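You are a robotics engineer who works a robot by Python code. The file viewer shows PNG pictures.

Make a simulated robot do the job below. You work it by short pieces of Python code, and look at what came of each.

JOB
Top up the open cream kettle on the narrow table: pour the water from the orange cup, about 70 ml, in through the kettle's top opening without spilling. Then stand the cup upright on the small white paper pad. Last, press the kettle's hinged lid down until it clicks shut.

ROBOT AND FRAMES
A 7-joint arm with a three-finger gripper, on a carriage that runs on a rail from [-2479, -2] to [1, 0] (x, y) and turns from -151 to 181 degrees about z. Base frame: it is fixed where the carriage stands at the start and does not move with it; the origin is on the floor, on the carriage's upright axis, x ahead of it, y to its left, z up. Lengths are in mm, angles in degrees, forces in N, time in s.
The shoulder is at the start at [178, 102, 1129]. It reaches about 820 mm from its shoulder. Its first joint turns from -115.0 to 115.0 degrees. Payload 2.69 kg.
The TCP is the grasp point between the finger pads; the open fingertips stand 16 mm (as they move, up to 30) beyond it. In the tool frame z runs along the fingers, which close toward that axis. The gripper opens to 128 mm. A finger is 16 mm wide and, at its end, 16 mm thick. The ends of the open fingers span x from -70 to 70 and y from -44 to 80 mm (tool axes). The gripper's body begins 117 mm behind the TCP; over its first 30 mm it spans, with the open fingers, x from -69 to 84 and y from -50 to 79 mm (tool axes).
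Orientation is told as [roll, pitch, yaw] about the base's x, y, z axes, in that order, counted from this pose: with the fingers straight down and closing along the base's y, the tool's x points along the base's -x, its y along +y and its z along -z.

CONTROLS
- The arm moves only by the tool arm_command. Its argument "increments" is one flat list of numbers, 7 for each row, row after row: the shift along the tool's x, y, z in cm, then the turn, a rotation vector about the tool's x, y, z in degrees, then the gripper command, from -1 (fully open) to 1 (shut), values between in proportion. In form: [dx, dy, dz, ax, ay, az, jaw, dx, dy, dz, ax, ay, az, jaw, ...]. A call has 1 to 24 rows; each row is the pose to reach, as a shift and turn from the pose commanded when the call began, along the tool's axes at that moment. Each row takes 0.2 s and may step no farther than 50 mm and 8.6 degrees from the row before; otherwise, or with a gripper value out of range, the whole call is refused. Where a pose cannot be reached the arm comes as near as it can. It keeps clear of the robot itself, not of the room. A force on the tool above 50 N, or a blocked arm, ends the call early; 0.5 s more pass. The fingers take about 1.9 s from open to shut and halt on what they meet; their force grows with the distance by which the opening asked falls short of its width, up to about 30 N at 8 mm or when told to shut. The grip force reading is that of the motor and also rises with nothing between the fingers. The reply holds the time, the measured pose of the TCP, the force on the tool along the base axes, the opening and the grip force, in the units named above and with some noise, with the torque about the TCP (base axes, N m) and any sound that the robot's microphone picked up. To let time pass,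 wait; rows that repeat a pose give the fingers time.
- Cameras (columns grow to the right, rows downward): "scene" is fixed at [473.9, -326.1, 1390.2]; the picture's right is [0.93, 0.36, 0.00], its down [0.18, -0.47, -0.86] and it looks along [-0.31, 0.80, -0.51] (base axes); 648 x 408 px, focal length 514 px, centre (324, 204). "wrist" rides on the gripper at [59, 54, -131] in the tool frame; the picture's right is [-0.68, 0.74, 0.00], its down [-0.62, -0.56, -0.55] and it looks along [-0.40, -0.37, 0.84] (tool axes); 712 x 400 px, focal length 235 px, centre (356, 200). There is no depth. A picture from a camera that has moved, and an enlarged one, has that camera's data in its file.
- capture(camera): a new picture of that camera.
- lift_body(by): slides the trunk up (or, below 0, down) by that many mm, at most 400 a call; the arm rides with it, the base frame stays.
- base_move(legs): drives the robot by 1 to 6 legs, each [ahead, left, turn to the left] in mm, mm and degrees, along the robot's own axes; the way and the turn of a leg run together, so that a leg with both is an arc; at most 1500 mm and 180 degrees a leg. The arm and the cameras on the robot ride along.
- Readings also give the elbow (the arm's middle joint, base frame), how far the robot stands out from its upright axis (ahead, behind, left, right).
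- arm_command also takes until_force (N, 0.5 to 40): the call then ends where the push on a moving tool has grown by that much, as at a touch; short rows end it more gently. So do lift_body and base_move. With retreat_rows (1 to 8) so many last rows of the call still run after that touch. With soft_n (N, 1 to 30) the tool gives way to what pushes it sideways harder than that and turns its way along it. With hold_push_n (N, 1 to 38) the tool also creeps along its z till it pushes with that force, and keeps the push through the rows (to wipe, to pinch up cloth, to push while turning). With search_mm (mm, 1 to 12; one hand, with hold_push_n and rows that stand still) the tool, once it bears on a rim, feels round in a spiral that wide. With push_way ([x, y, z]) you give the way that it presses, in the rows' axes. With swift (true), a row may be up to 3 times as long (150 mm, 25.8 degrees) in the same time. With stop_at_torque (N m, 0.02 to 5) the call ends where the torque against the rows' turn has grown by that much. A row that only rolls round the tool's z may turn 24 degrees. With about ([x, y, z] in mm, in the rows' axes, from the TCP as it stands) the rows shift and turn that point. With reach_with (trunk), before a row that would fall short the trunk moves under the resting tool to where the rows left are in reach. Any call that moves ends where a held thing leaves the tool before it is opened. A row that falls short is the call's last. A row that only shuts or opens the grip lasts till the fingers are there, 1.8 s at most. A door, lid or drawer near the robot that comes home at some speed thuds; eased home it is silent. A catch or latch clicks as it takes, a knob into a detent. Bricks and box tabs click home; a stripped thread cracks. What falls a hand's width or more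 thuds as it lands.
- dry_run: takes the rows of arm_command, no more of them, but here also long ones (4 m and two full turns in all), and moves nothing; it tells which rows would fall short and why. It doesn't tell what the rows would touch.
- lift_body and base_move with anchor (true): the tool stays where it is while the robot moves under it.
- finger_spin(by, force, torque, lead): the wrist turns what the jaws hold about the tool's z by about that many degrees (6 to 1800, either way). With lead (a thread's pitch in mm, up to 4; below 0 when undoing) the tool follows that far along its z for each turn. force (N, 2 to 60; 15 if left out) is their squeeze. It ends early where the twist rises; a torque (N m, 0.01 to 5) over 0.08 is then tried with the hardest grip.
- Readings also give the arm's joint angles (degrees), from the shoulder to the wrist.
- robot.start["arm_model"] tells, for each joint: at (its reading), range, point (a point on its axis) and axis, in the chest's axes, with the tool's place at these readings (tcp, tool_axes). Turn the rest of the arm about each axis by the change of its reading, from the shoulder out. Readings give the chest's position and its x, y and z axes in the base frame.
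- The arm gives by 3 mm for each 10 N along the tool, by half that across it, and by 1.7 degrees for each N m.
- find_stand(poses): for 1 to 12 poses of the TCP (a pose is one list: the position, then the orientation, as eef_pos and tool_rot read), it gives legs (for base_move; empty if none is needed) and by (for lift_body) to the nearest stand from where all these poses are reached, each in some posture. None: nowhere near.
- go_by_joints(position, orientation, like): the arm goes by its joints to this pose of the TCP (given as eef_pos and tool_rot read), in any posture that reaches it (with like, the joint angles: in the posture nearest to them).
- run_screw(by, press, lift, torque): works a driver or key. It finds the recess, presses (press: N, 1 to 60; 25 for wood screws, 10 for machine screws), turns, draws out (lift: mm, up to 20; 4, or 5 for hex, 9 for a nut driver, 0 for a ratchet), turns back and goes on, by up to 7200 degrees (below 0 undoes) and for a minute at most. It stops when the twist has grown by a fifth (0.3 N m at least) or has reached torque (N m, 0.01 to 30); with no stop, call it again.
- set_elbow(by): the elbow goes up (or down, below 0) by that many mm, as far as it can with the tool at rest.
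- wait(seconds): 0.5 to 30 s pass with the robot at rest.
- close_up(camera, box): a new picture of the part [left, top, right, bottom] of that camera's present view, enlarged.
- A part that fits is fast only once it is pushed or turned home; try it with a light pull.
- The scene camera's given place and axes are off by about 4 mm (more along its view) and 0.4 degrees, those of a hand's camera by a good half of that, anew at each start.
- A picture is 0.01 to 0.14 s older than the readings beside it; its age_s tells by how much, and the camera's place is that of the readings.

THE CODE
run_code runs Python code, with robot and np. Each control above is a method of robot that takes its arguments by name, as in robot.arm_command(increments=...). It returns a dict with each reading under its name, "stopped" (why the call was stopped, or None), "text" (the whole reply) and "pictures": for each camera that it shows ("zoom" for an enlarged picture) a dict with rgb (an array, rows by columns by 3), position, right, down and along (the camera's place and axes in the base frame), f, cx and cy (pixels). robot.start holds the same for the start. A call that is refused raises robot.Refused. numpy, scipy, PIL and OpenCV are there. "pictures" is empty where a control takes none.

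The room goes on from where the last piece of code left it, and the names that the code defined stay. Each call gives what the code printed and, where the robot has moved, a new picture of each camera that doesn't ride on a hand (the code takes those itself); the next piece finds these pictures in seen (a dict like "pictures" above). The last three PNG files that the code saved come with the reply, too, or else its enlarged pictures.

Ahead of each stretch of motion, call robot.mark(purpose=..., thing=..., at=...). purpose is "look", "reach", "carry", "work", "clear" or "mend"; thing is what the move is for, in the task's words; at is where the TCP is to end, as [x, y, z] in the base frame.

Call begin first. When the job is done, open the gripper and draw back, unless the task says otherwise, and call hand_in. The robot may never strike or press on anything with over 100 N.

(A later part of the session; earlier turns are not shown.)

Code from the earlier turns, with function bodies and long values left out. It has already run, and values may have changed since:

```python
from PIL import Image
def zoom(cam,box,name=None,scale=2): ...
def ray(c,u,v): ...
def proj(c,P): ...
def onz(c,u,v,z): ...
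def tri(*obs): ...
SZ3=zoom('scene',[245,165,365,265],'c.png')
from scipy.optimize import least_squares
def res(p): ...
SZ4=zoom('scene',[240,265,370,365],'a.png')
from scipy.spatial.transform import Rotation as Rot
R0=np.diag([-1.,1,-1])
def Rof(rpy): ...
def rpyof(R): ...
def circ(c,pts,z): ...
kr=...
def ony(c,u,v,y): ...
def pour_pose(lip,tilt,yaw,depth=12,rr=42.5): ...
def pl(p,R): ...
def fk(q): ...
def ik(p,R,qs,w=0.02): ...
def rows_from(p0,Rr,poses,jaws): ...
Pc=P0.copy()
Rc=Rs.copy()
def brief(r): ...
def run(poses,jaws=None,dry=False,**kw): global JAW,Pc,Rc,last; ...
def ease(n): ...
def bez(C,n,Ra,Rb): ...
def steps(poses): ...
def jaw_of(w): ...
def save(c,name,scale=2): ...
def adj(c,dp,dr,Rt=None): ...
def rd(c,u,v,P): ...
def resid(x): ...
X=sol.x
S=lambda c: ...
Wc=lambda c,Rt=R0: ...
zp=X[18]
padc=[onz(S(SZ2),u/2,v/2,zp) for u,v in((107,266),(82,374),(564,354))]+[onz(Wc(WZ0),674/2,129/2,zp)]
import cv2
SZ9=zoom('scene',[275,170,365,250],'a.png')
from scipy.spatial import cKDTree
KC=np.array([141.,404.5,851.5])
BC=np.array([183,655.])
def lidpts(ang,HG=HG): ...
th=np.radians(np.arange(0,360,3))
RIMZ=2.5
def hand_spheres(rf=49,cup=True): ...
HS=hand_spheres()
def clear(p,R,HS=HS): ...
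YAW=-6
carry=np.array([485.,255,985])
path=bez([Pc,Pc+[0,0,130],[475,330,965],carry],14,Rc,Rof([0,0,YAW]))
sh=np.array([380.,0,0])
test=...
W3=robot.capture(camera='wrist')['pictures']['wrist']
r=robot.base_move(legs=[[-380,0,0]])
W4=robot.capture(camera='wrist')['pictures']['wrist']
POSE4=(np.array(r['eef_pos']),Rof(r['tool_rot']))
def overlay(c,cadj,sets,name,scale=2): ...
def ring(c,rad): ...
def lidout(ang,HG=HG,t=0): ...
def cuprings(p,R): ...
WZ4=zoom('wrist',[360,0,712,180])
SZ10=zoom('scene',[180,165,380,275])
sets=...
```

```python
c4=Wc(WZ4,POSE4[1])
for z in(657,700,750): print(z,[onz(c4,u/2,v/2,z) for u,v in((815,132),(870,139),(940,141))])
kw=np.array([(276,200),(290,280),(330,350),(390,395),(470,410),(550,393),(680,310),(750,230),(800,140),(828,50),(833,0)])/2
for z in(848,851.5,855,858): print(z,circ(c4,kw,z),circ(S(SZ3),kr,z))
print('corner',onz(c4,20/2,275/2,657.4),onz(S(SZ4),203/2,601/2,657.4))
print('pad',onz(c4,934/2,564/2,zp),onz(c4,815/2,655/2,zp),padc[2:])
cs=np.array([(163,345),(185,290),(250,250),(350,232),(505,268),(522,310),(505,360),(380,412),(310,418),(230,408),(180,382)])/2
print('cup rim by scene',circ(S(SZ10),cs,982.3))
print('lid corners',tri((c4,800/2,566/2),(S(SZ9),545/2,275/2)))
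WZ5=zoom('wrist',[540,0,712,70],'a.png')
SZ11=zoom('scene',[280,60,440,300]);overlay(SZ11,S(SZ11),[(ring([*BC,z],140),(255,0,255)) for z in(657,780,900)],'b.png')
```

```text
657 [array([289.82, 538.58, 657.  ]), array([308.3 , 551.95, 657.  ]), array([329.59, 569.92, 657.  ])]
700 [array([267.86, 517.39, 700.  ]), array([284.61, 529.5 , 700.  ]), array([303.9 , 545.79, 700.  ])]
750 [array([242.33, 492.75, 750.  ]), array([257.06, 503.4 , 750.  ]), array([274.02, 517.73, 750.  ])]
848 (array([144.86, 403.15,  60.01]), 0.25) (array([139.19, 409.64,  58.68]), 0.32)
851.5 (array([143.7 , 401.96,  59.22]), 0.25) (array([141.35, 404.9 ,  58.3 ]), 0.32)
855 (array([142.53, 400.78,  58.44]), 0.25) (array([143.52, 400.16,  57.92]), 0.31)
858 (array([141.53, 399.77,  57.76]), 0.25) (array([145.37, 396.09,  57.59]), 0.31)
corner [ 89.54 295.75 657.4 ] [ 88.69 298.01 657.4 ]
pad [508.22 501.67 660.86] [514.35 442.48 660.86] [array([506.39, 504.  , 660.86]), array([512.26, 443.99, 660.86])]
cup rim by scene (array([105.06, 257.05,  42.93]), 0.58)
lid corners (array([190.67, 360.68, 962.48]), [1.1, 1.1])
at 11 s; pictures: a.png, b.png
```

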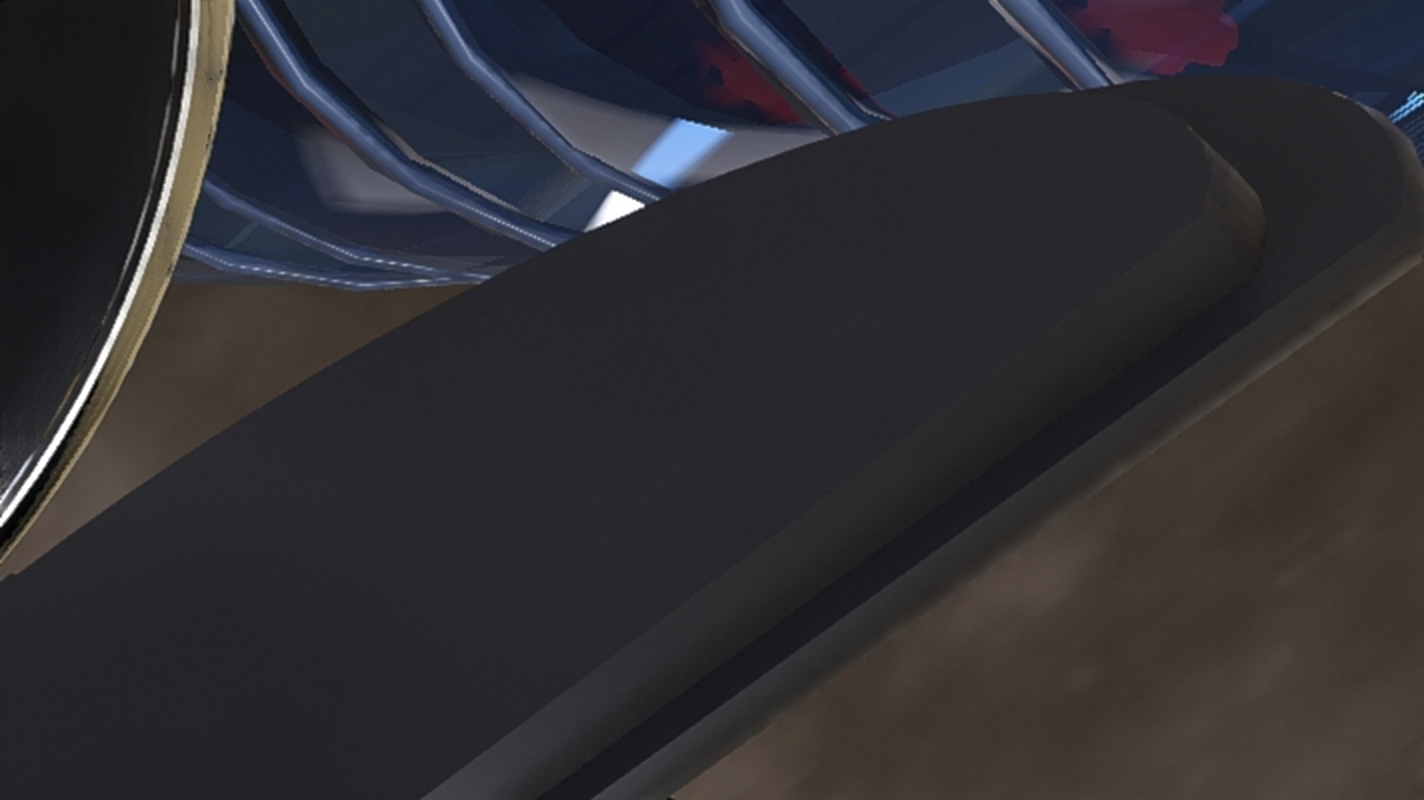

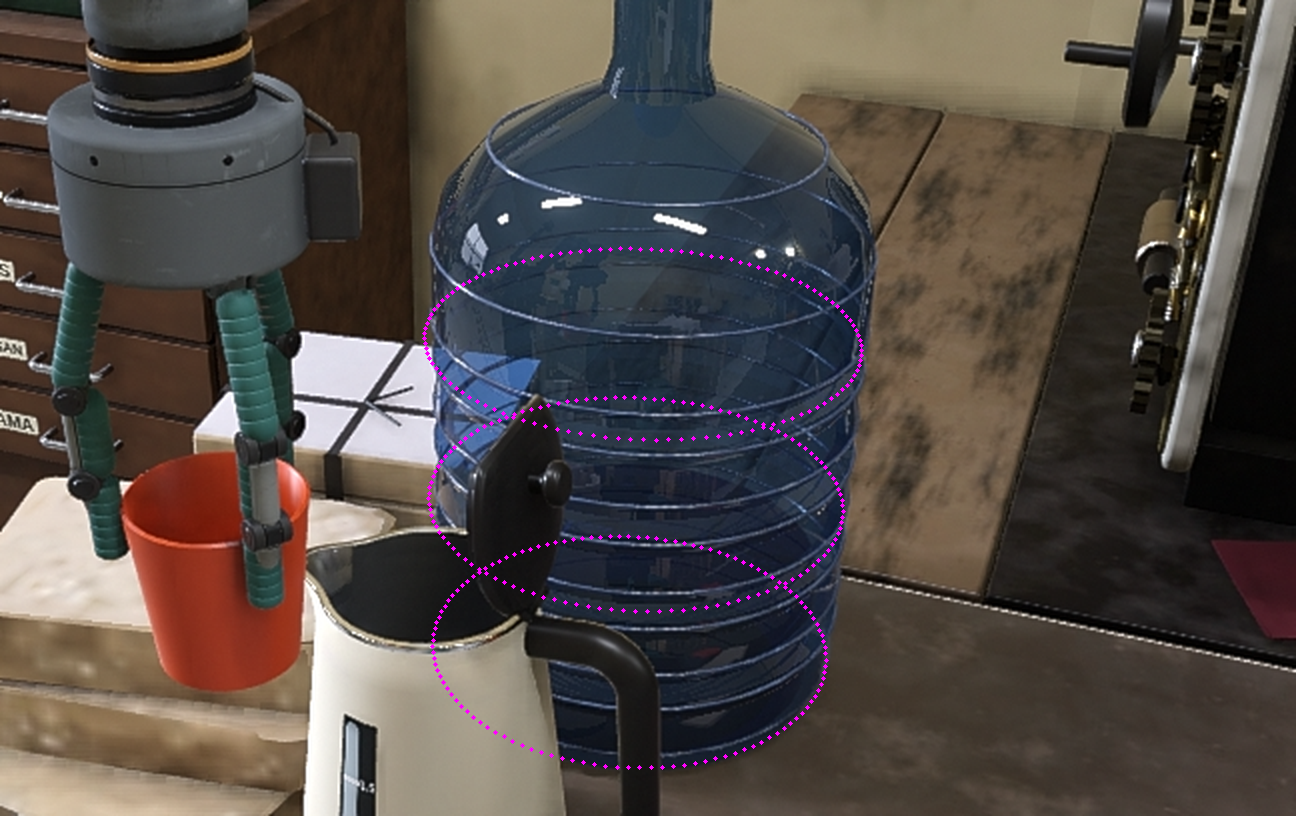

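```python
def lined(c,u,v,P):
    o,d=ray(c,u/2,v/2);d=d[:2]/np.linalg.norm(d[:2]);e=P-o[:2];return abs(d[0]*e[1]-d[1]*e[0])
obs=[(S(SZ11),434,340),(S(SZ11),436,425),(S(SZ11),866,345),(S(SZ11),857,440),(S(SZ11),846,530),(c4,940,141)]
s=least_squares(lambda p:[lined(c,u,v,p[:2])-p[2] for c,u,v in obs],[190,645,138]);print(s.x,s.fun)
BC=s.x[:2];BR=s.x[2]
KC=np.array([142.5,401,854.5]);HG=np.array([205.5,401.5,857.5])
rimpts=np.array([KC+[rr*np.cos(a),rr*np.sin(a),2] for a in th for rr in(56,61) if np.cos(a)>-0.77]+[KC+[-45-35*f,s*38*(1-f),2] for f in np.linspace(0,1,15) for s in(-1,1)])
TL=cKDTree(lidpts(80));TR=cKDTree(rimpts)
def clear(p,R,HS=HS):
    Q=p+HS[:,:3]@R.T
    return tuple(round(float(a),1) for a in((TL.query(Q)[0]-HS[:,3]).min(),(TR.query(Q)[0]-HS[:,3]).min(),(np.linalg.norm(Q[:,:2]-BC,axis=1)-BR-HS[:,3]).min()))
# water held vs tilt
g=np.mgrid[-41:41:1.,-41:41:1.,0.5:80:1.].reshape(3,-1).T;g=g[np.hypot(g[:,0],g[:,1])<31.6+8.4*g[:,2]/80]
print([(t,int(((g[:,2]-80)*np.cos(np.radians(t))+(g[:,1]+40)*np.sin(np.radians(t))<0).sum()/1000)) for t in range(45,91,5)])
for yaw in(5,0,-6):
  for lx in(114,110):
    print(yaw,lx,[clear(*pour_pose([lx,ly,lz],t,yaw,-RIMZ,41)) for t,ly,lz in((45,385,915),(57,393,899),(65,396,891),(75,402,885),(90,410,884),(102,412,886))])
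```

```text
[195.61 628.66 134.54] [ 0.   -0.   -0.78  0.52  0.26 -0.  ]
[(45, 150), (50, 123), (55, 95), (60, 70), (65, 49), (70, 30), (75, 15), (80, 4), (85, 0), (90, 0)]
5 114 [(3.3, 6.7, 15.9), (3.7, 11.5, 8.9), (5.4, 14.7, 8.1), (7.2, 21.0, 7.0), (9.0, 25.0, 8.9), (10.3, 19.5, 15.6)]
5 110 [(6.9, 6.8, 17.8), (7.7, 12.2, 10.7), (9.4, 15.4, 9.9), (11.1, 21.3, 8.7), (12.9, 25.0, 10.5), (14.2, 19.5, 17.2)]
0 114 [(4.8, 6.7, 13.0), (6.3, 10.1, 6.3), (8.5, 14.2, 6.0), (10.7, 20.7, 5.7), (13.0, 25.0, 8.8), (13.1, 19.8, 15.4)]
0 110 [(8.5, 6.7, 14.7), (10.2, 10.9, 8.0), (12.4, 14.5, 7.7), (14.7, 21.0, 7.3), (16.9, 24.9, 10.1), (17.0, 19.7, 16.9)]
-6 114 [(7.2, 6.7, 10.4), (9.9, 8.8, 4.1), (11.8, 12.9, 4.4), (13.2, 20.2, 5.2), (14.2, 25.0, 10.0), (14.6, 18.7, 15.9)]
-6 110 [(11.1, 6.5, 12.0), (13.8, 9.3, 5.7), (15.7, 13.4, 6.0), (17.2, 20.4, 6.6), (18.1, 25.2, 11.1), (18.5, 19.2, 17.3)]
at 11 s; pictures: none, as the robot has not moved
```

```python
from scipy.optimize import minimize
def ppose(lip,tilt,yaw,roll):
    A=Rot.from_euler('z',yaw,degrees=True).as_matrix()@Rot.from_euler('x',tilt,degrees=True).as_matrix()
    R=A@Rot.from_euler('z',roll,degrees=True).as_matrix()@R0
    ctr=np.array(lip)+A@[0,41,0]
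    return ctr-R@[0,1.5,RIMZ],R
def clr(p,R,HS=HS):
    Q=p+HS[:,:3]@R.T
    return np.array([(TL.query(Q)[0]-HS[:,3]).min(),(TR.query(Q)[0]-HS[:,3]).min(),(np.linalg.norm(Q[:,:2]-BC,axis=1)-BR-HS[:,3]).min()])
def margin(lip,yaw):
    d=np.array([np.sin(np.radians(yaw)),-np.cos(np.radians(yaw))]);tf=np.sqrt(2*max(lip[2]-KC[2],1)/9810)
    return min(56-np.linalg.norm(lip[:2]+d*v*tf-KC[:2]) for v in(0,250))
for roll in(0,-10,-18):
  for yaw in(-5,5,12,20,30):
    out=[]
    for t in(62,75):
        f=lambda l:-margin(l,yaw)+3*np.maximum(0,9-clr(*ppose(l,t,yaw,roll))).sum()
        s=minimize(f,[110,392,895],method='Nelder-Mead',options=dict(xatol=.3,fatol=.05,maxfev=150))
        out.append((s.x.round(0).tolist(),round(margin(s.x,yaw),1)))
    print(roll,yaw,out)
```

```text
0 -5 [([110.0, 392.0, 893.0], np.float64(9.8)), ([116.0, 398.0, 876.0], np.float64(21.7))]
0 5 [([111.0, 396.0, 889.0], np.float64(16.6)), ([114.0, 400.0, 875.0], np.float64(24.2))]
0 12 [([106.0, 405.0, 934.0], np.float64(15.7)), ([110.0, 402.0, 874.0], np.float64(23.6))]
0 20 [([115.0, 409.0, 948.0], np.float64(26.6)), ([105.0, 396.0, 873.0], np.float64(18.0))]
0 30 [([128.0, 414.0, 964.0], np.float64(36.3)), ([129.0, 415.0, 967.0], np.float64(36.3))]
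-10 -5 [([123.0, 387.0, 896.0], np.float64(13.2)), ([116.0, 398.0, 876.0], np.float64(21.8))]
-10 5 [([115.0, 394.0, 891.0], np.float64(17.8)), ([120.0, 397.0, 876.0], np.float64(27.2))]
-10 12 [([113.0, 400.0, 887.0], np.float64(23.4)), ([116.0, 403.0, 874.0], np.float64(29.2))]
-10 20 [([107.0, 402.0, 883.0], np.float64(20.4)), ([111.0, 398.0, 874.0], np.float64(24.2))]
-10 30 [([127.0, 414.0, 967.0], np.float64(36.0)), ([128.0, 415.0, 970.0], np.float64(36.0))]
-18 -5 [([129.0, 385.0, 897.0], np.float64(13.8)), ([133.0, 393.0, 878.0], np.float64(28.0))]
-18 5 [([116.0, 393.0, 892.0], np.float64(17.9)), ([126.0, 395.0, 877.0], np.float64(28.9))]
-18 12 [([118.0, 397.0, 889.0], np.float64(24.6)), ([122.0, 400.0, 875.0], np.float64(31.8))]
-18 20 [([112.0, 401.0, 886.0], np.float64(25.5)), ([116.0, 400.0, 874.0], np.float64(29.8))]
-18 30 [([127.0, 414.0, 966.0], np.float64(36.0)), ([106.0, 392.0, 873.0], np.float64(18.7))]
at 11 s; pictures: none, as the robot has not moved
```

```python
from scipy.interpolate import PchipInterpolator
Pc=POSE4[0].copy();Rc=POSE4[1].copy()
PY,PR=12,-12
def lip_of(p,R,tilt,yaw=PY):
    A=Rot.from_euler('z',yaw,degrees=True).as_matrix()@Rot.from_euler('x',tilt,degrees=True).as_matrix()
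    return p+R@[0,1.5,RIMZ]-A@[0,41,0]
l0=lip_of(Pc,Rc,0);print(l0)
KT=np.array([0,20,35,48,56,62,68,75,85,98.])
KL=np.array([l0,[111,300,960],[109,360,934],[110,390,910],[112,396,897],[114,399,889],[115,401,882],[117,403,877],[117,406,876],[117,409,881]])
def ptilt(t,off=(0,0,0)):
    roll=np.interp(t,[0,40],[-6-PY,PR])
    return ppose(PchipInterpolator(KT,KL)(t)+off,t,PY,roll)
for t in(0,10,20,30,35,40,45,48,52,56,60,65,70,75,80,85,90,95,98): print(t,ptilt(t)[0],clr(*ptilt(t)))
path=[ptilt(48*s) for s in ease(17)]
print(steps(path),run(path,dry=True),run([ptilt(t) for t in np.linspace(5,98,22)],dry=True))
q=np.array(r['joint angles']);ch=np.array(r['chest position'])
for t in range(0,99,7):
    p,R=ptilt(t);q,e=ik(p-ch,R,q);print(t,q.round(0),round(e,1),(fk(q)[2][[1,3,5]]+ch).round(0).tolist())
```

```text
[117.98 213.18 982.29]
0 [109.3  251.79 984.79] [ 77.29  69.3  183.8 ]
10 [105.36 295.14 982.  ] [ 53.34  44.55 145.38]
20 [103.07 335.44 975.88] [ 40.03  29.21 110.8 ]
30 [102.11 374.8  965.13] [18.1  22.2  67.13]
35 [102.24 390.21 958.73] [18.16 17.23 49.28]
40 [102.92 402.1  952.05] [13.11  9.94 34.99]
45 [103.9  411.11 945.07] [ 9.1   6.97 23.66]
48 [104.58 413.99 941.05] [ 9.63  8.9  19.2 ]
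52 [105.88 415.31 935.93] [ 9.84  9.99 15.5 ]
56 [107.53 415.53 931.17] [ 9.74 10.18 12.7 ]
60 [109.45 415.28 927.02] [ 9.31 10.39 10.46]
65 [111.2  414.13 922.12] [ 9.52 10.02  9.06]
70 [112.98 412.45 918.18] [ 9.58 10.22  8.51]
75 [115.07 410.58 915.83] [ 9.06 11.9   8.33]
80 [115.78 408.78 915.64] [ 9.65 15.65  9.12]
85 [116.5  406.87 915.6 ] [10.15 15.17 10.32]
90 [117.21 404.75 916.4 ] [10.6  13.38 12.  ]
95 [117.93 402.52 918.32] [10.91 10.64 14.05]
98 [118.35 401.13 919.8 ] [11.08  9.16 15.46]
(np.float64(17.65831354153866), np.float64(4.2777151019623565)) every row is in reach every row is in reach
0 [-49.  26.  25. 106. -15.  56.  14.] 0.0 [[-216.0, 117.0, 1130.0], [-73.0, 176.0, 1394.0], [109.0, 252.0, 1265.0]]
7 [-48.  25.  26. 106.  -5.  54.   6.] 0.0 [[-214.0, 115.0, 1130.0], [-68.0, 175.0, 1392.0], [113.0, 249.0, 1261.0]]
14 [-47.  25.  28. 107.   6.  53.  -2.] 0.0 [[-212.0, 114.0, 1130.0], [-60.0, 174.0, 1388.0], [118.0, 245.0, 1252.0]]
21 [-46.  25.  30. 107.  17.  51. -12.] 0.0 [[-211.0, 113.0, 1130.0], [-49.0, 175.0, 1382.0], [124.0, 241.0, 1237.0]]
28 [-46.  26.  33. 107.  29.  51. -23.] 0.0 [[-211.0, 113.0, 1130.0], [-36.0, 178.0, 1371.0], [130.0, 239.0, 1215.0]]
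35 [-47.  28.  37. 107.  39.  53. -36.] 0.0 [[-212.0, 114.0, 1130.0], [-20.0, 180.0, 1356.0], [136.0, 233.0, 1188.0]]
42 [-47.  30.  42. 106.  48.  56. -49.] 0.0 [[-213.0, 114.0, 1130.0], [-3.0, 179.0, 1338.0], [142.0, 223.0, 1157.0]]
49 [-47.  32.  48. 105.  54.  62. -61.] 0.0 [[-212.0, 114.0, 1130.0], [17.0, 174.0, 1316.0], [149.0, 208.0, 1124.0]]
56 [-46.  34.  54. 104.  57.  69. -71.] 0.0 [[-210.0, 111.0, 1130.0], [38.0, 164.0, 1290.0], [156.0, 189.0, 1088.0]]
63 [-44.  34.  60. 101.  57.  77. -79.] 0.0 [[-206.0, 108.0, 1130.0], [57.0, 153.0, 1261.0], [162.0, 171.0, 1051.0]]
70 [-42.  34.  67.  98.  56.  85. -87.] 0.0 [[-202.0, 103.0, 1130.0], [73.0, 142.0, 1230.0], [168.0, 155.0, 1014.0]]
77 [-39.  33.  74.  93.  54.  94. -93.] 0.0 [[-198.0, 99.0, 1130.0], [85.0, 133.0, 1198.0], [172.0, 143.0, 979.0]]
84 [-37.  31.  80.  88.  51. 103. -98.] 0.0 [[-195.0, 94.0, 1130.0], [92.0, 126.0, 1166.0], [174.0, 135.0, 945.0]]
91 [ -35.   29.   86.   82.   48.  112. -103.] 0.0 [[-191.0, 90.0, 1130.0], [96.0, 122.0, 1133.0], [176.0, 130.0, 912.0]]
98 [ -33.   27.   93.   76.   44.  123. -109.] 0.0 [[-189.0, 86.0, 1130.0], [95.0, 120.0, 1102.0], [176.0, 130.0, 881.0]]
at 11 s; pictures: scene
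```

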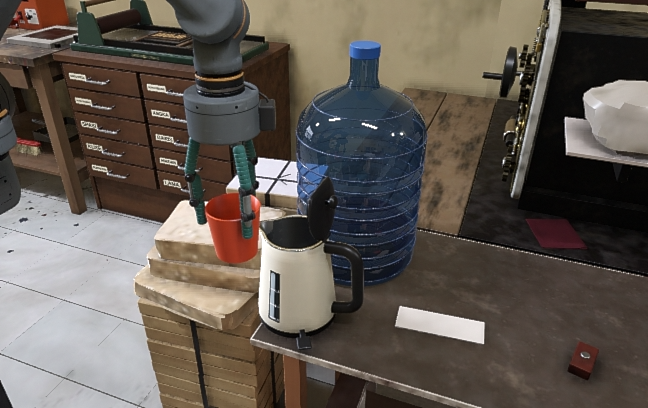

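```python
KL[2,2]=940;KL[3,2]=914;KL[4,2]=899;KL[5,2]=890
path=[ptilt(48*s) for s in ease(17)]
robot.mark(purpose='carry',thing='orange cup',at=path[-1][0].tolist())
r=run(path);print(Pc,rpyof(Rc))
POSE5=(np.array(r['eef_pos']),Rof(r['tool_rot']))
W5=robot.capture(camera='wrist')['pictures']['wrist']
def msets(pose): return [(ring(KC,58.3),(0,255,0)),(lidout(80,HG),(255,255,0)),(ring([*BC,900],BR),(255,0,255)),(ring([*BC,657],BR),(255,0,255))]
overlay(W5,Wc(W5,POSE5[1]),msets(POSE5),'a.png')
SZ12=zoom('scene',[215,140,375,260],'b.png')
```

```text
{'stopped': None, 'clock': 15.1, 'eef_pos': [105.9, 414.3, 944.6], 'tool_rot': [47.1, 8.9, 3.9], 'contact_force': [-0.4, -0.3, -0.4], 'ft_torque': [-0.06, -0.03, 0.01], 'grip_width': 80.9, 'grasp_force': 22.9, 'joint angles': [-43.2, 26.5, 45.7, 107.4, 55.1, 59.9, -58.8], 'robot x, y, heading': [-378.8, -0.6, -0.1], 'chest position': [-377.7, -1.5, 1150.5]} []
[104.58 413.99 945.05] [47.37  8.89  3.91]
at 16 s; pictures: scene, a.png, b.png
```

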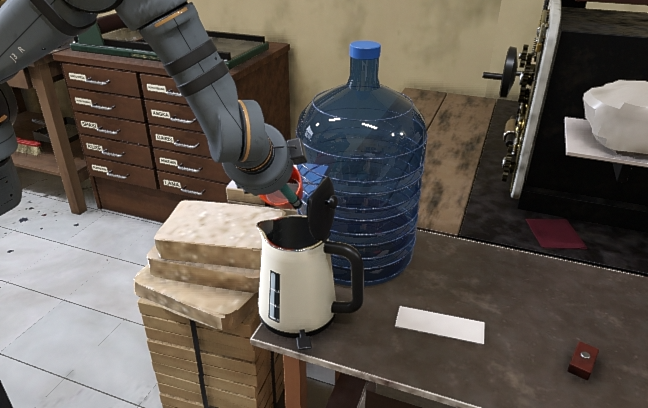

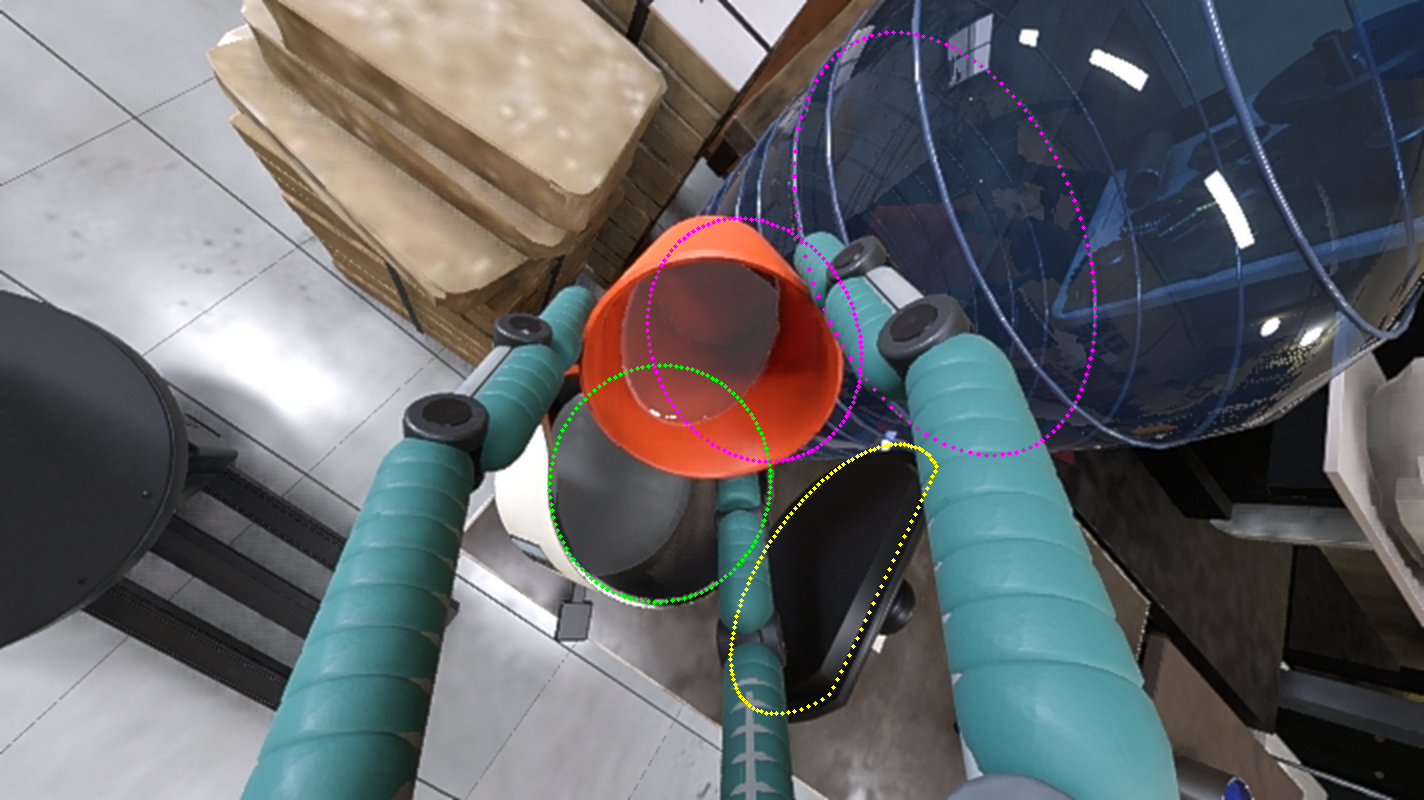

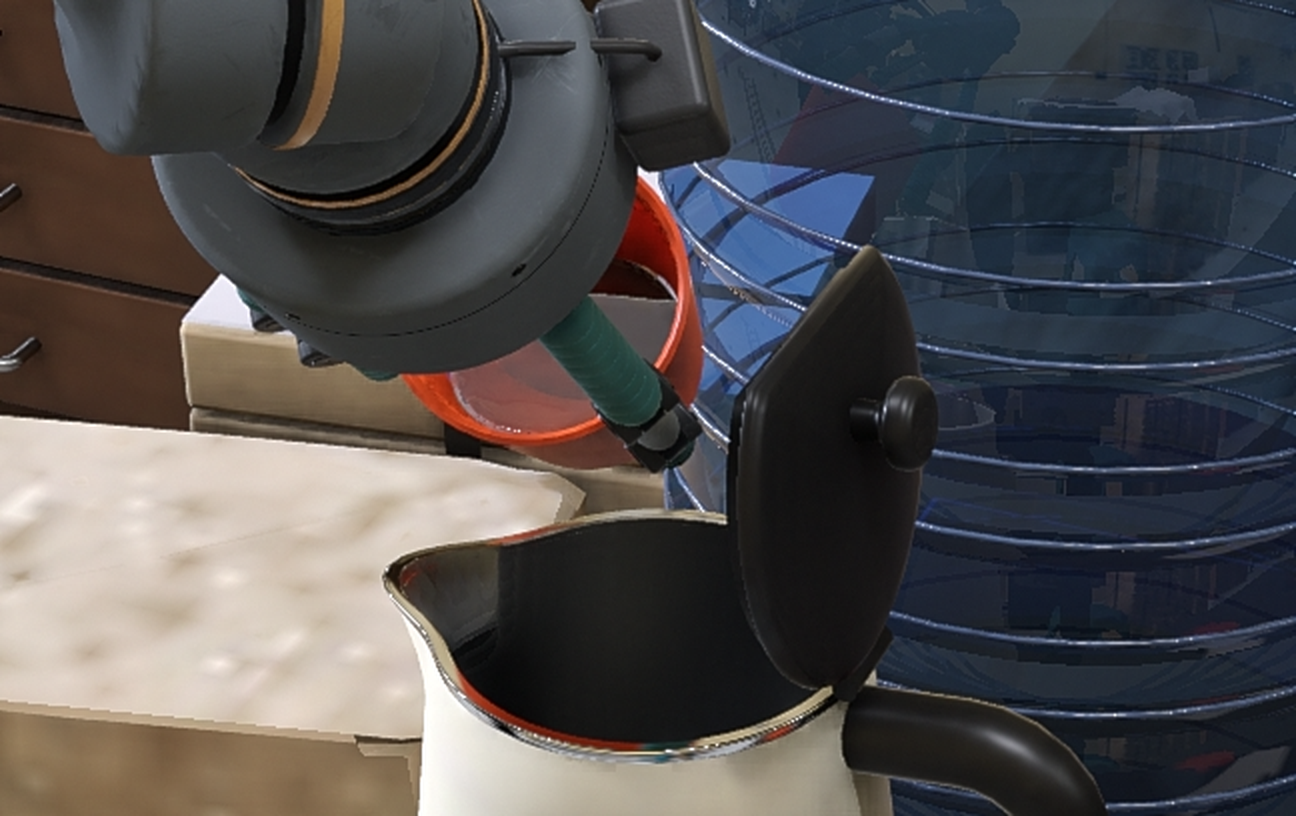

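```python
WZ6=zoom('wrist',[240,170,500,380]);c6=Wc(WZ6,POSE5[1])
lip=lip_of(*POSE5,48);print(lip)
drop=np.array([[lip[0],lip[1],z] for z in np.arange(854.5,lip[2],4)])
kn=POSE5[0]+HS[(HS[:,3]==8)][:,:3]@POSE5[1].T
print(kn[kn[:,0]>140])
sets=[(ring(KC,56),(0,255,0)),(lidout(80,HG,-6),(255,255,0)),(cuprings(*POSE5),(0,255,255)),(drop,(255,255,255)),(kn,(255,0,0))]
overlay(WZ6,c6,sets,'a.png');overlay(SZ12,S(SZ12),sets,'b.png')
```

```text
[111.32 390.3  913.54]
[[159.08 397.53 923.23]
 [155.22 393.13 919.38]
 [151.37 388.73 915.53]
 [165.43 367.86 950.8 ]
 [161.57 363.46 946.95]
 [157.72 359.06 943.11]]
at 16 s; pictures: a.png, b.png
```

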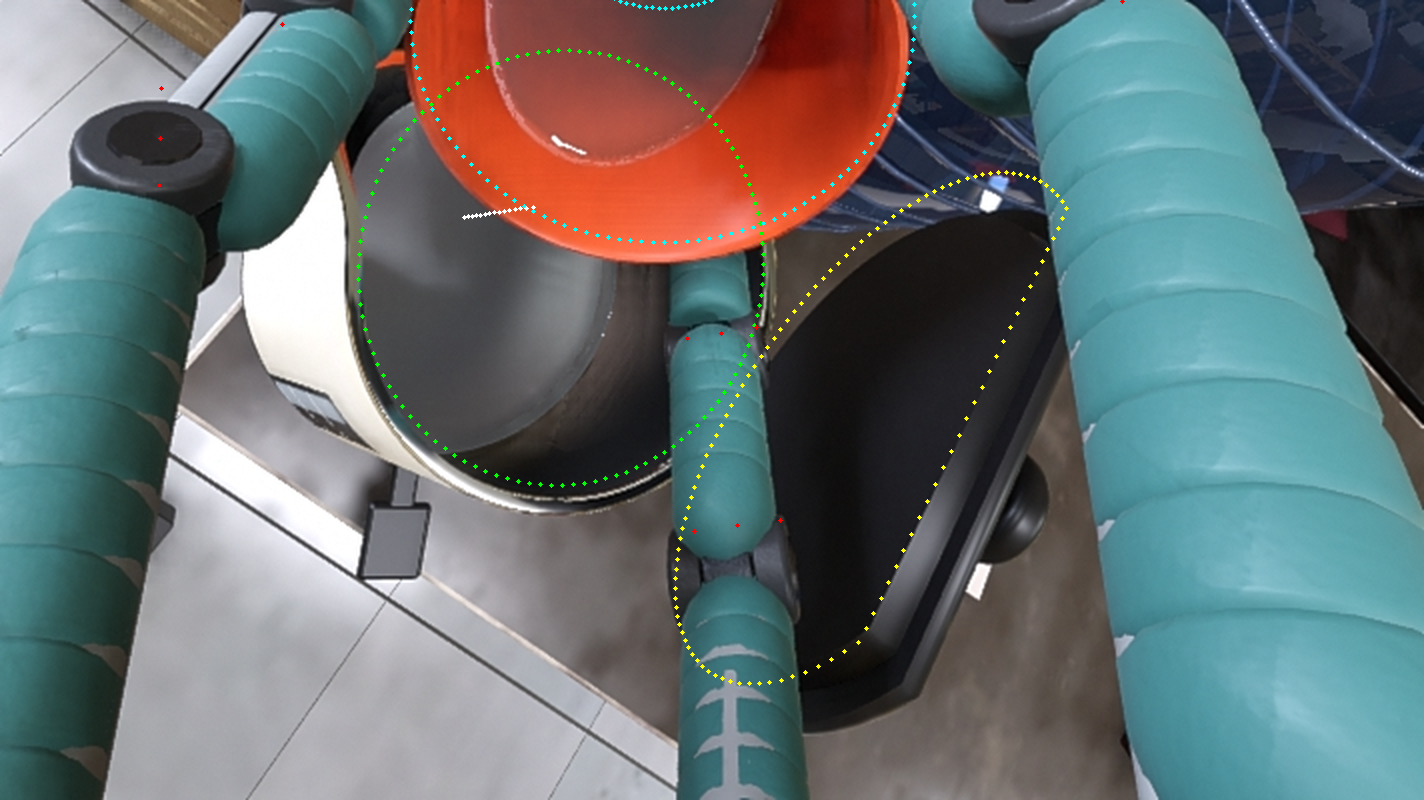

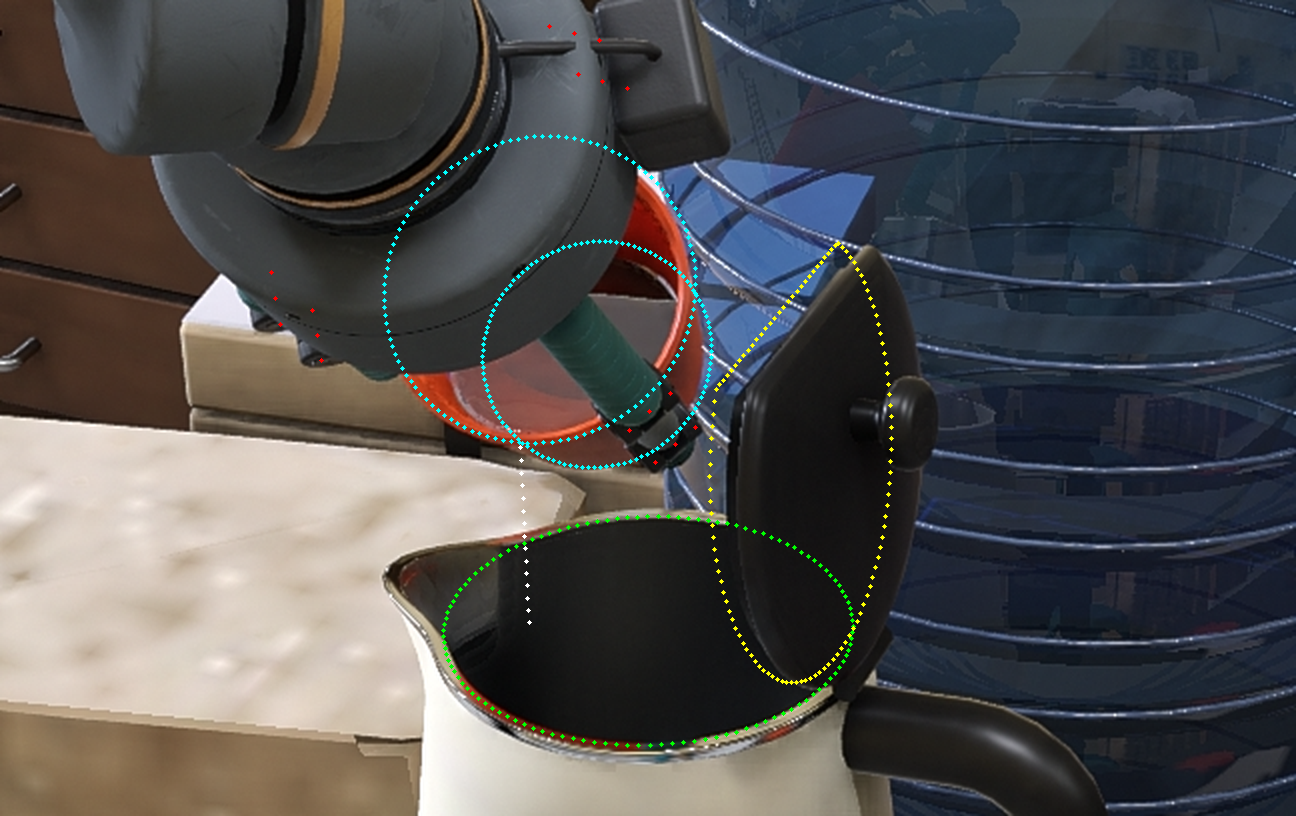

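```python
KL[4:,0]+=2
robot.mark(purpose='work',thing='water from the orange cup into the kettle',at=ptilt(98)[0].tolist())
ts=np.r_[48.6,50,52,54,55.6,np.linspace(57,71.4,18),71.8]
path=[ptilt(t) for t in ts]
r=run(path)
WZ7=zoom('wrist',[240,110,500,320],'a.png');SZ13=zoom('scene',[215,150,375,270],'b.png')
```

```text
{'stopped': None, 'clock': 21.5, 'eef_pos': [117.3, 412.2, 916.6], 'tool_rot': [71.3, 11.2, 8.3], 'contact_force': [-0.1, -0.1, -0.6], 'ft_torque': [-0.04, 0.0, -0.01], 'grip_width': 80.9, 'grasp_force': 22.7, 'joint angles': [-36.8, 27.4, 68.3, 98.1, 57.5, 86.6, -89.0], 'robot x, y, heading': [-378.8, -0.6, -0.1], 'chest position': [-377.7, -1.4, 1150.5]} []
at 23 s; pictures: scene, a.png, b.png
```

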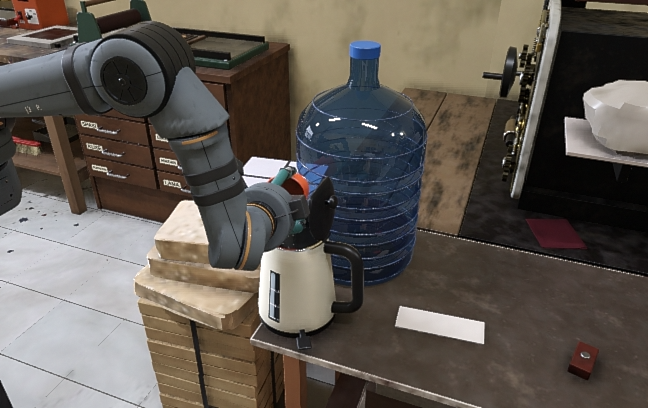

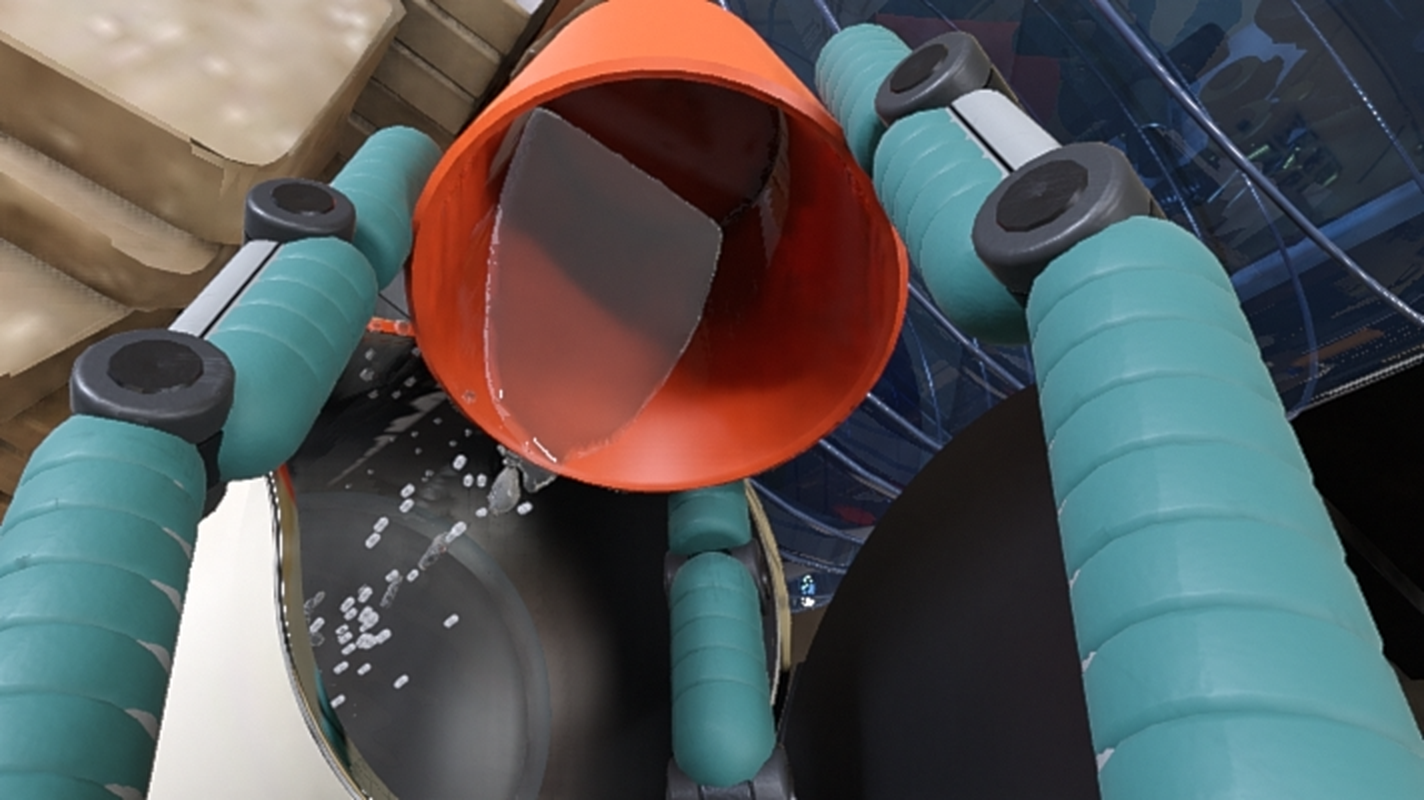

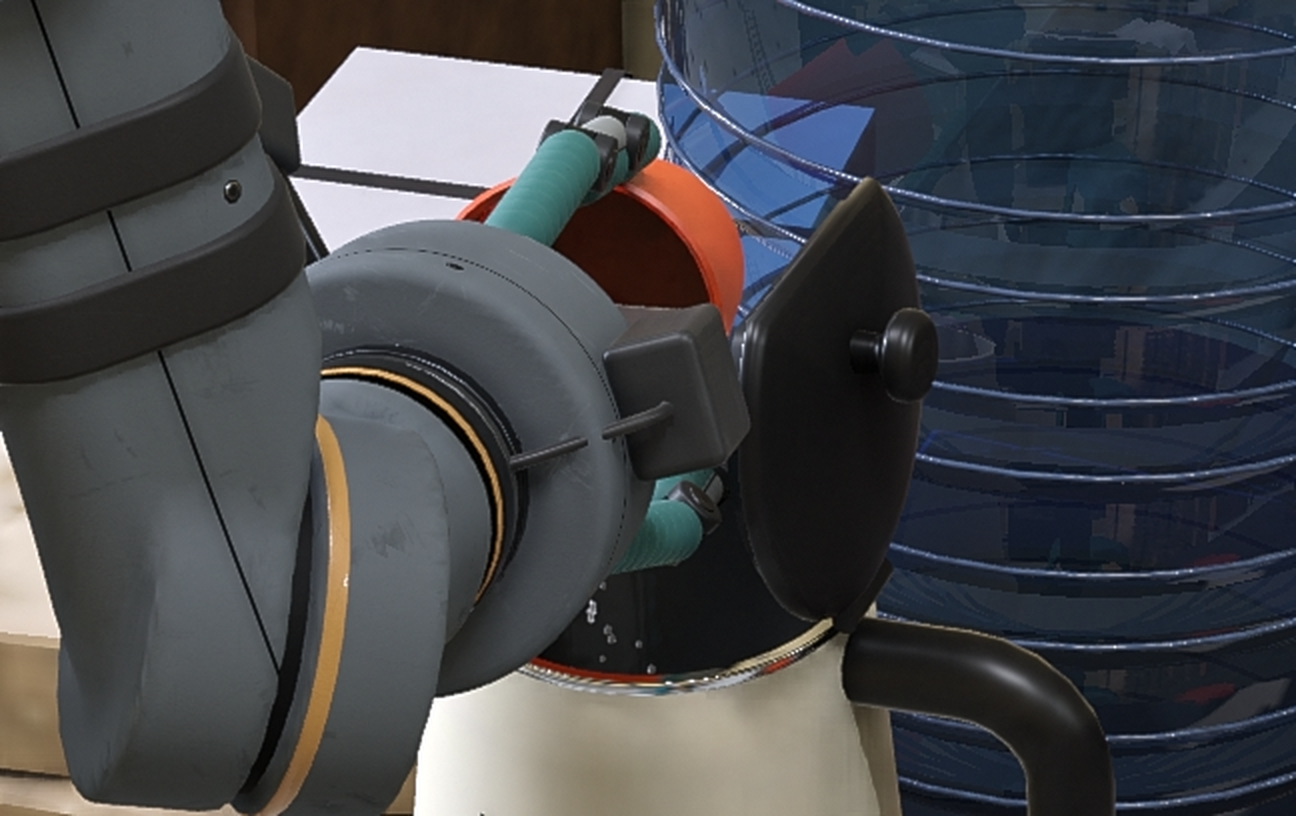

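```python
ts=[73.5,76,78.5,81,83.5,86,88.5,91,93.5,96,97.5,98]
path=[ptilt(t) for t in ts]
r=run(path+[path[-1]]*4)
WZ7=zoom('wrist',[240,110,500,320],'a.png');SZ13=zoom('scene',[200,230,400,380],'b.png')
```

```text
{'stopped': None, 'clock': 28.6, 'eef_pos': [122.1, 401.3, 919.6], 'tool_rot': [98.4, 11.9, 13.7], 'contact_force': [-0.7, -0.4, 0.1], 'ft_torque': [-0.02, 0.01, 0.02], 'grip_width': 80.9, 'grasp_force': 22.2, 'joint angles': [-29.6, 21.0, 92.4, 76.8, 45.9, 122.3, -109.4], 'robot x, y, heading': [-378.8, -0.6, -0.1], 'chest position': [-377.7, -1.5, 1150.5]} []
at 29 s; pictures: scene, a.png, b.png
```

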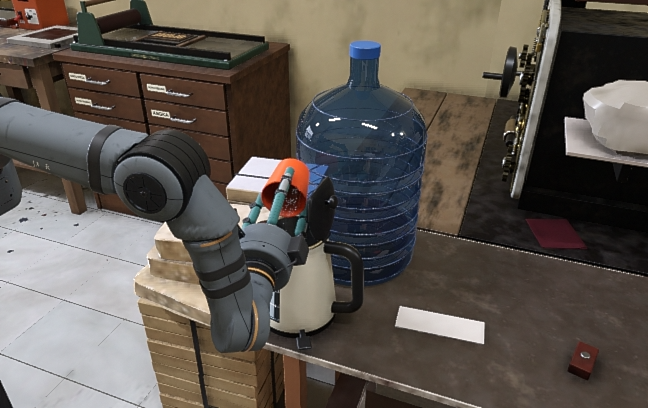

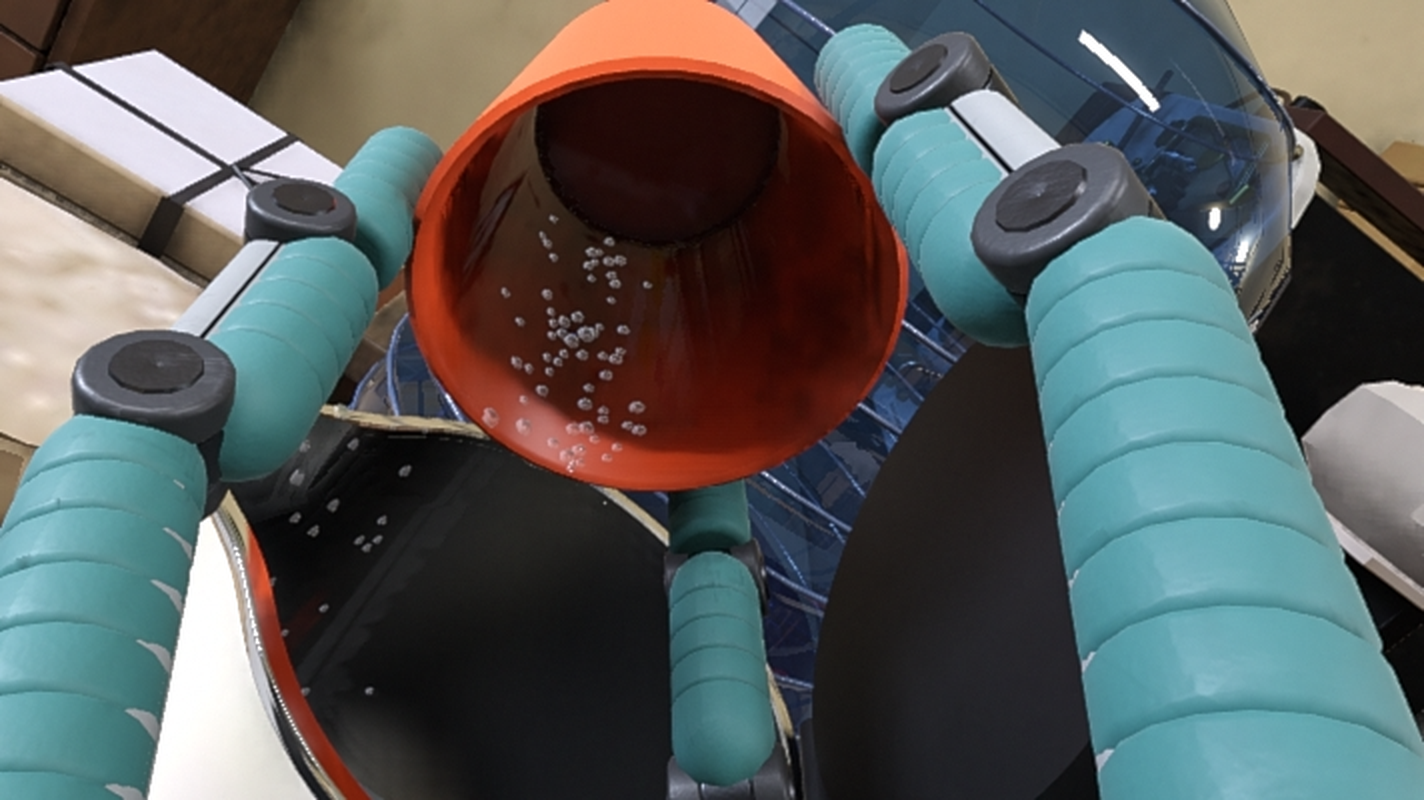

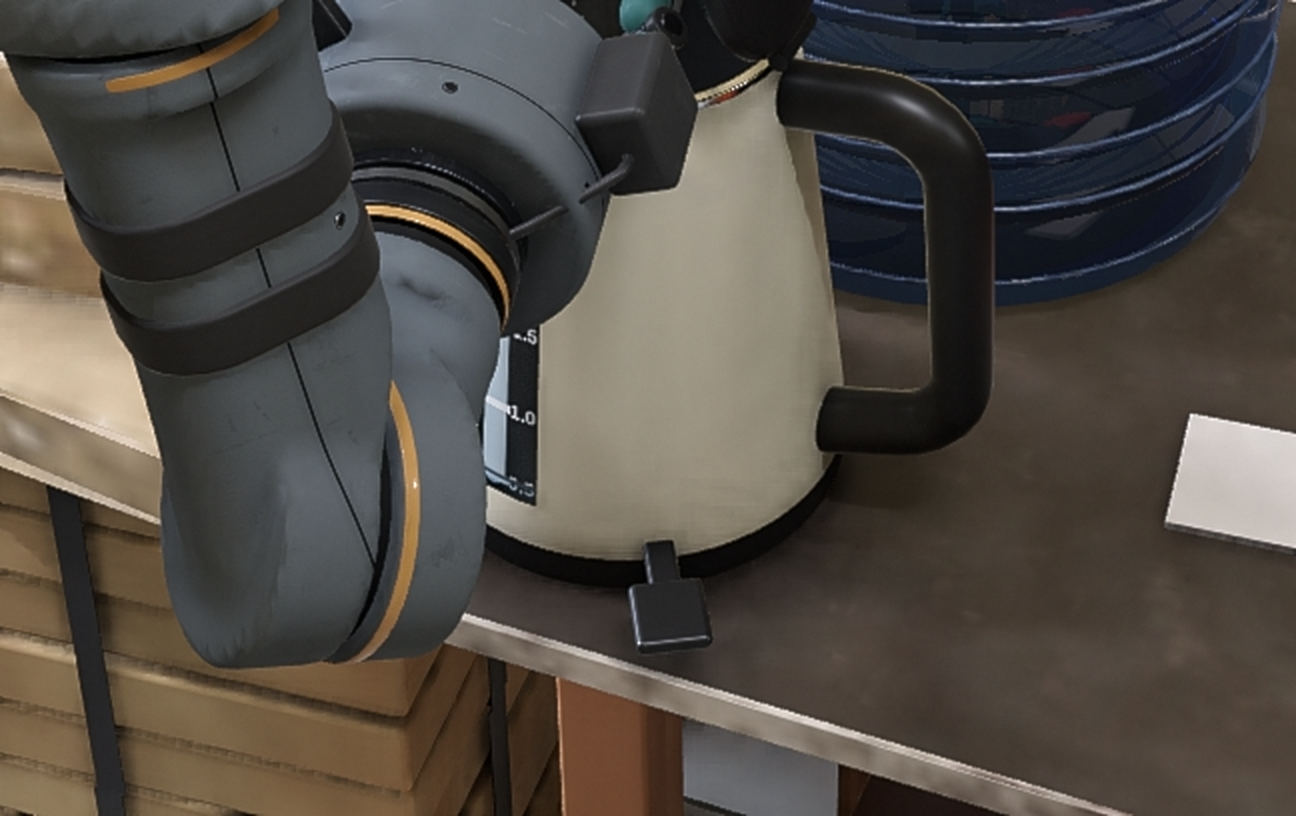

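```python
UT=np.array([0,20,35,48,62,75,88,98.])
UL=np.array([[118,214,975],[111,272,962],[108,322,948],[107,356,933],[108,383,915],[112,397,900],[116,406,888],KL[-1]])
def untilt(t): return ppose(PchipInterpolator(UT,UL)(t),t,PY,PR)
path=[untilt(98*(1-s)) for s in ease(21)]
cl=np.array([clr(*p) for p in path]);print(cl.min(0),steps(path),run(path,dry=True))
assert cl.min()>8.5
PAD=np.mean(padc,0)
robot.mark(purpose='carry',thing='orange cup to the white paper pad',at=[PAD[0],PAD[1]-2,747])
r=run(path)
assert not r['stopped']
print(Pc)
r=robot.base_move(legs=[[350,0,0]]);brief(r)
POSE6=(np.array(r['eef_pos']),Rof(r['tool_rot']))
W6=robot.capture(camera='wrist')['pictures']['wrist'];save(W6,'a.png')
SZ14=zoom('scene',[200,190,400,380],'b.png')
```

```text
[ 9.13 10.27 12.47] (np.float64(19.930185384375967), np.float64(6.994708994709021)) every row is in reach
{'stopped': None, 'clock': 33.3, 'eef_pos': [110.9, 252.2, 977.4], 'tool_rot': [-0.2, 0.0, 0.1], 'contact_force': [-0.7, 1.1, -1.4], 'ft_torque': [0.0, 0.02, 0.01], 'grip_width': 80.9, 'grasp_force': 22.2, 'joint angles': [-46.2, 22.3, 25.6, 108.2, -14.5, 53.9, 9.5], 'robot x, y, heading': [-378.8, -0.6, -0.1], 'chest position': [-377.6, -1.4, 1150.5]} []
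[109.48 252.6  977.5 ]
{'stopped': None, 'clock': 36.0, 'eef_pos': [456.8, 251.1, 978.3], 'tool_rot': [0.0, -0.2, -0.2], 'contact_force': [0.3, 1.6, -0.3], 'ft_torque': [0.03, 0.01, -0.04], 'grip_width': 80.9, 'grasp_force': 22.3, 'joint angles': [-46.2, 22.5, 25.3, 108.7, -14.1, 53.4, 9.4], 'robot x, y, heading': [-32.5, 0.1, -0.4], 'chest position': [-32.7, -0.2, 1149.4]} []
at 36 s; pictures: scene, a.png, b.png
```

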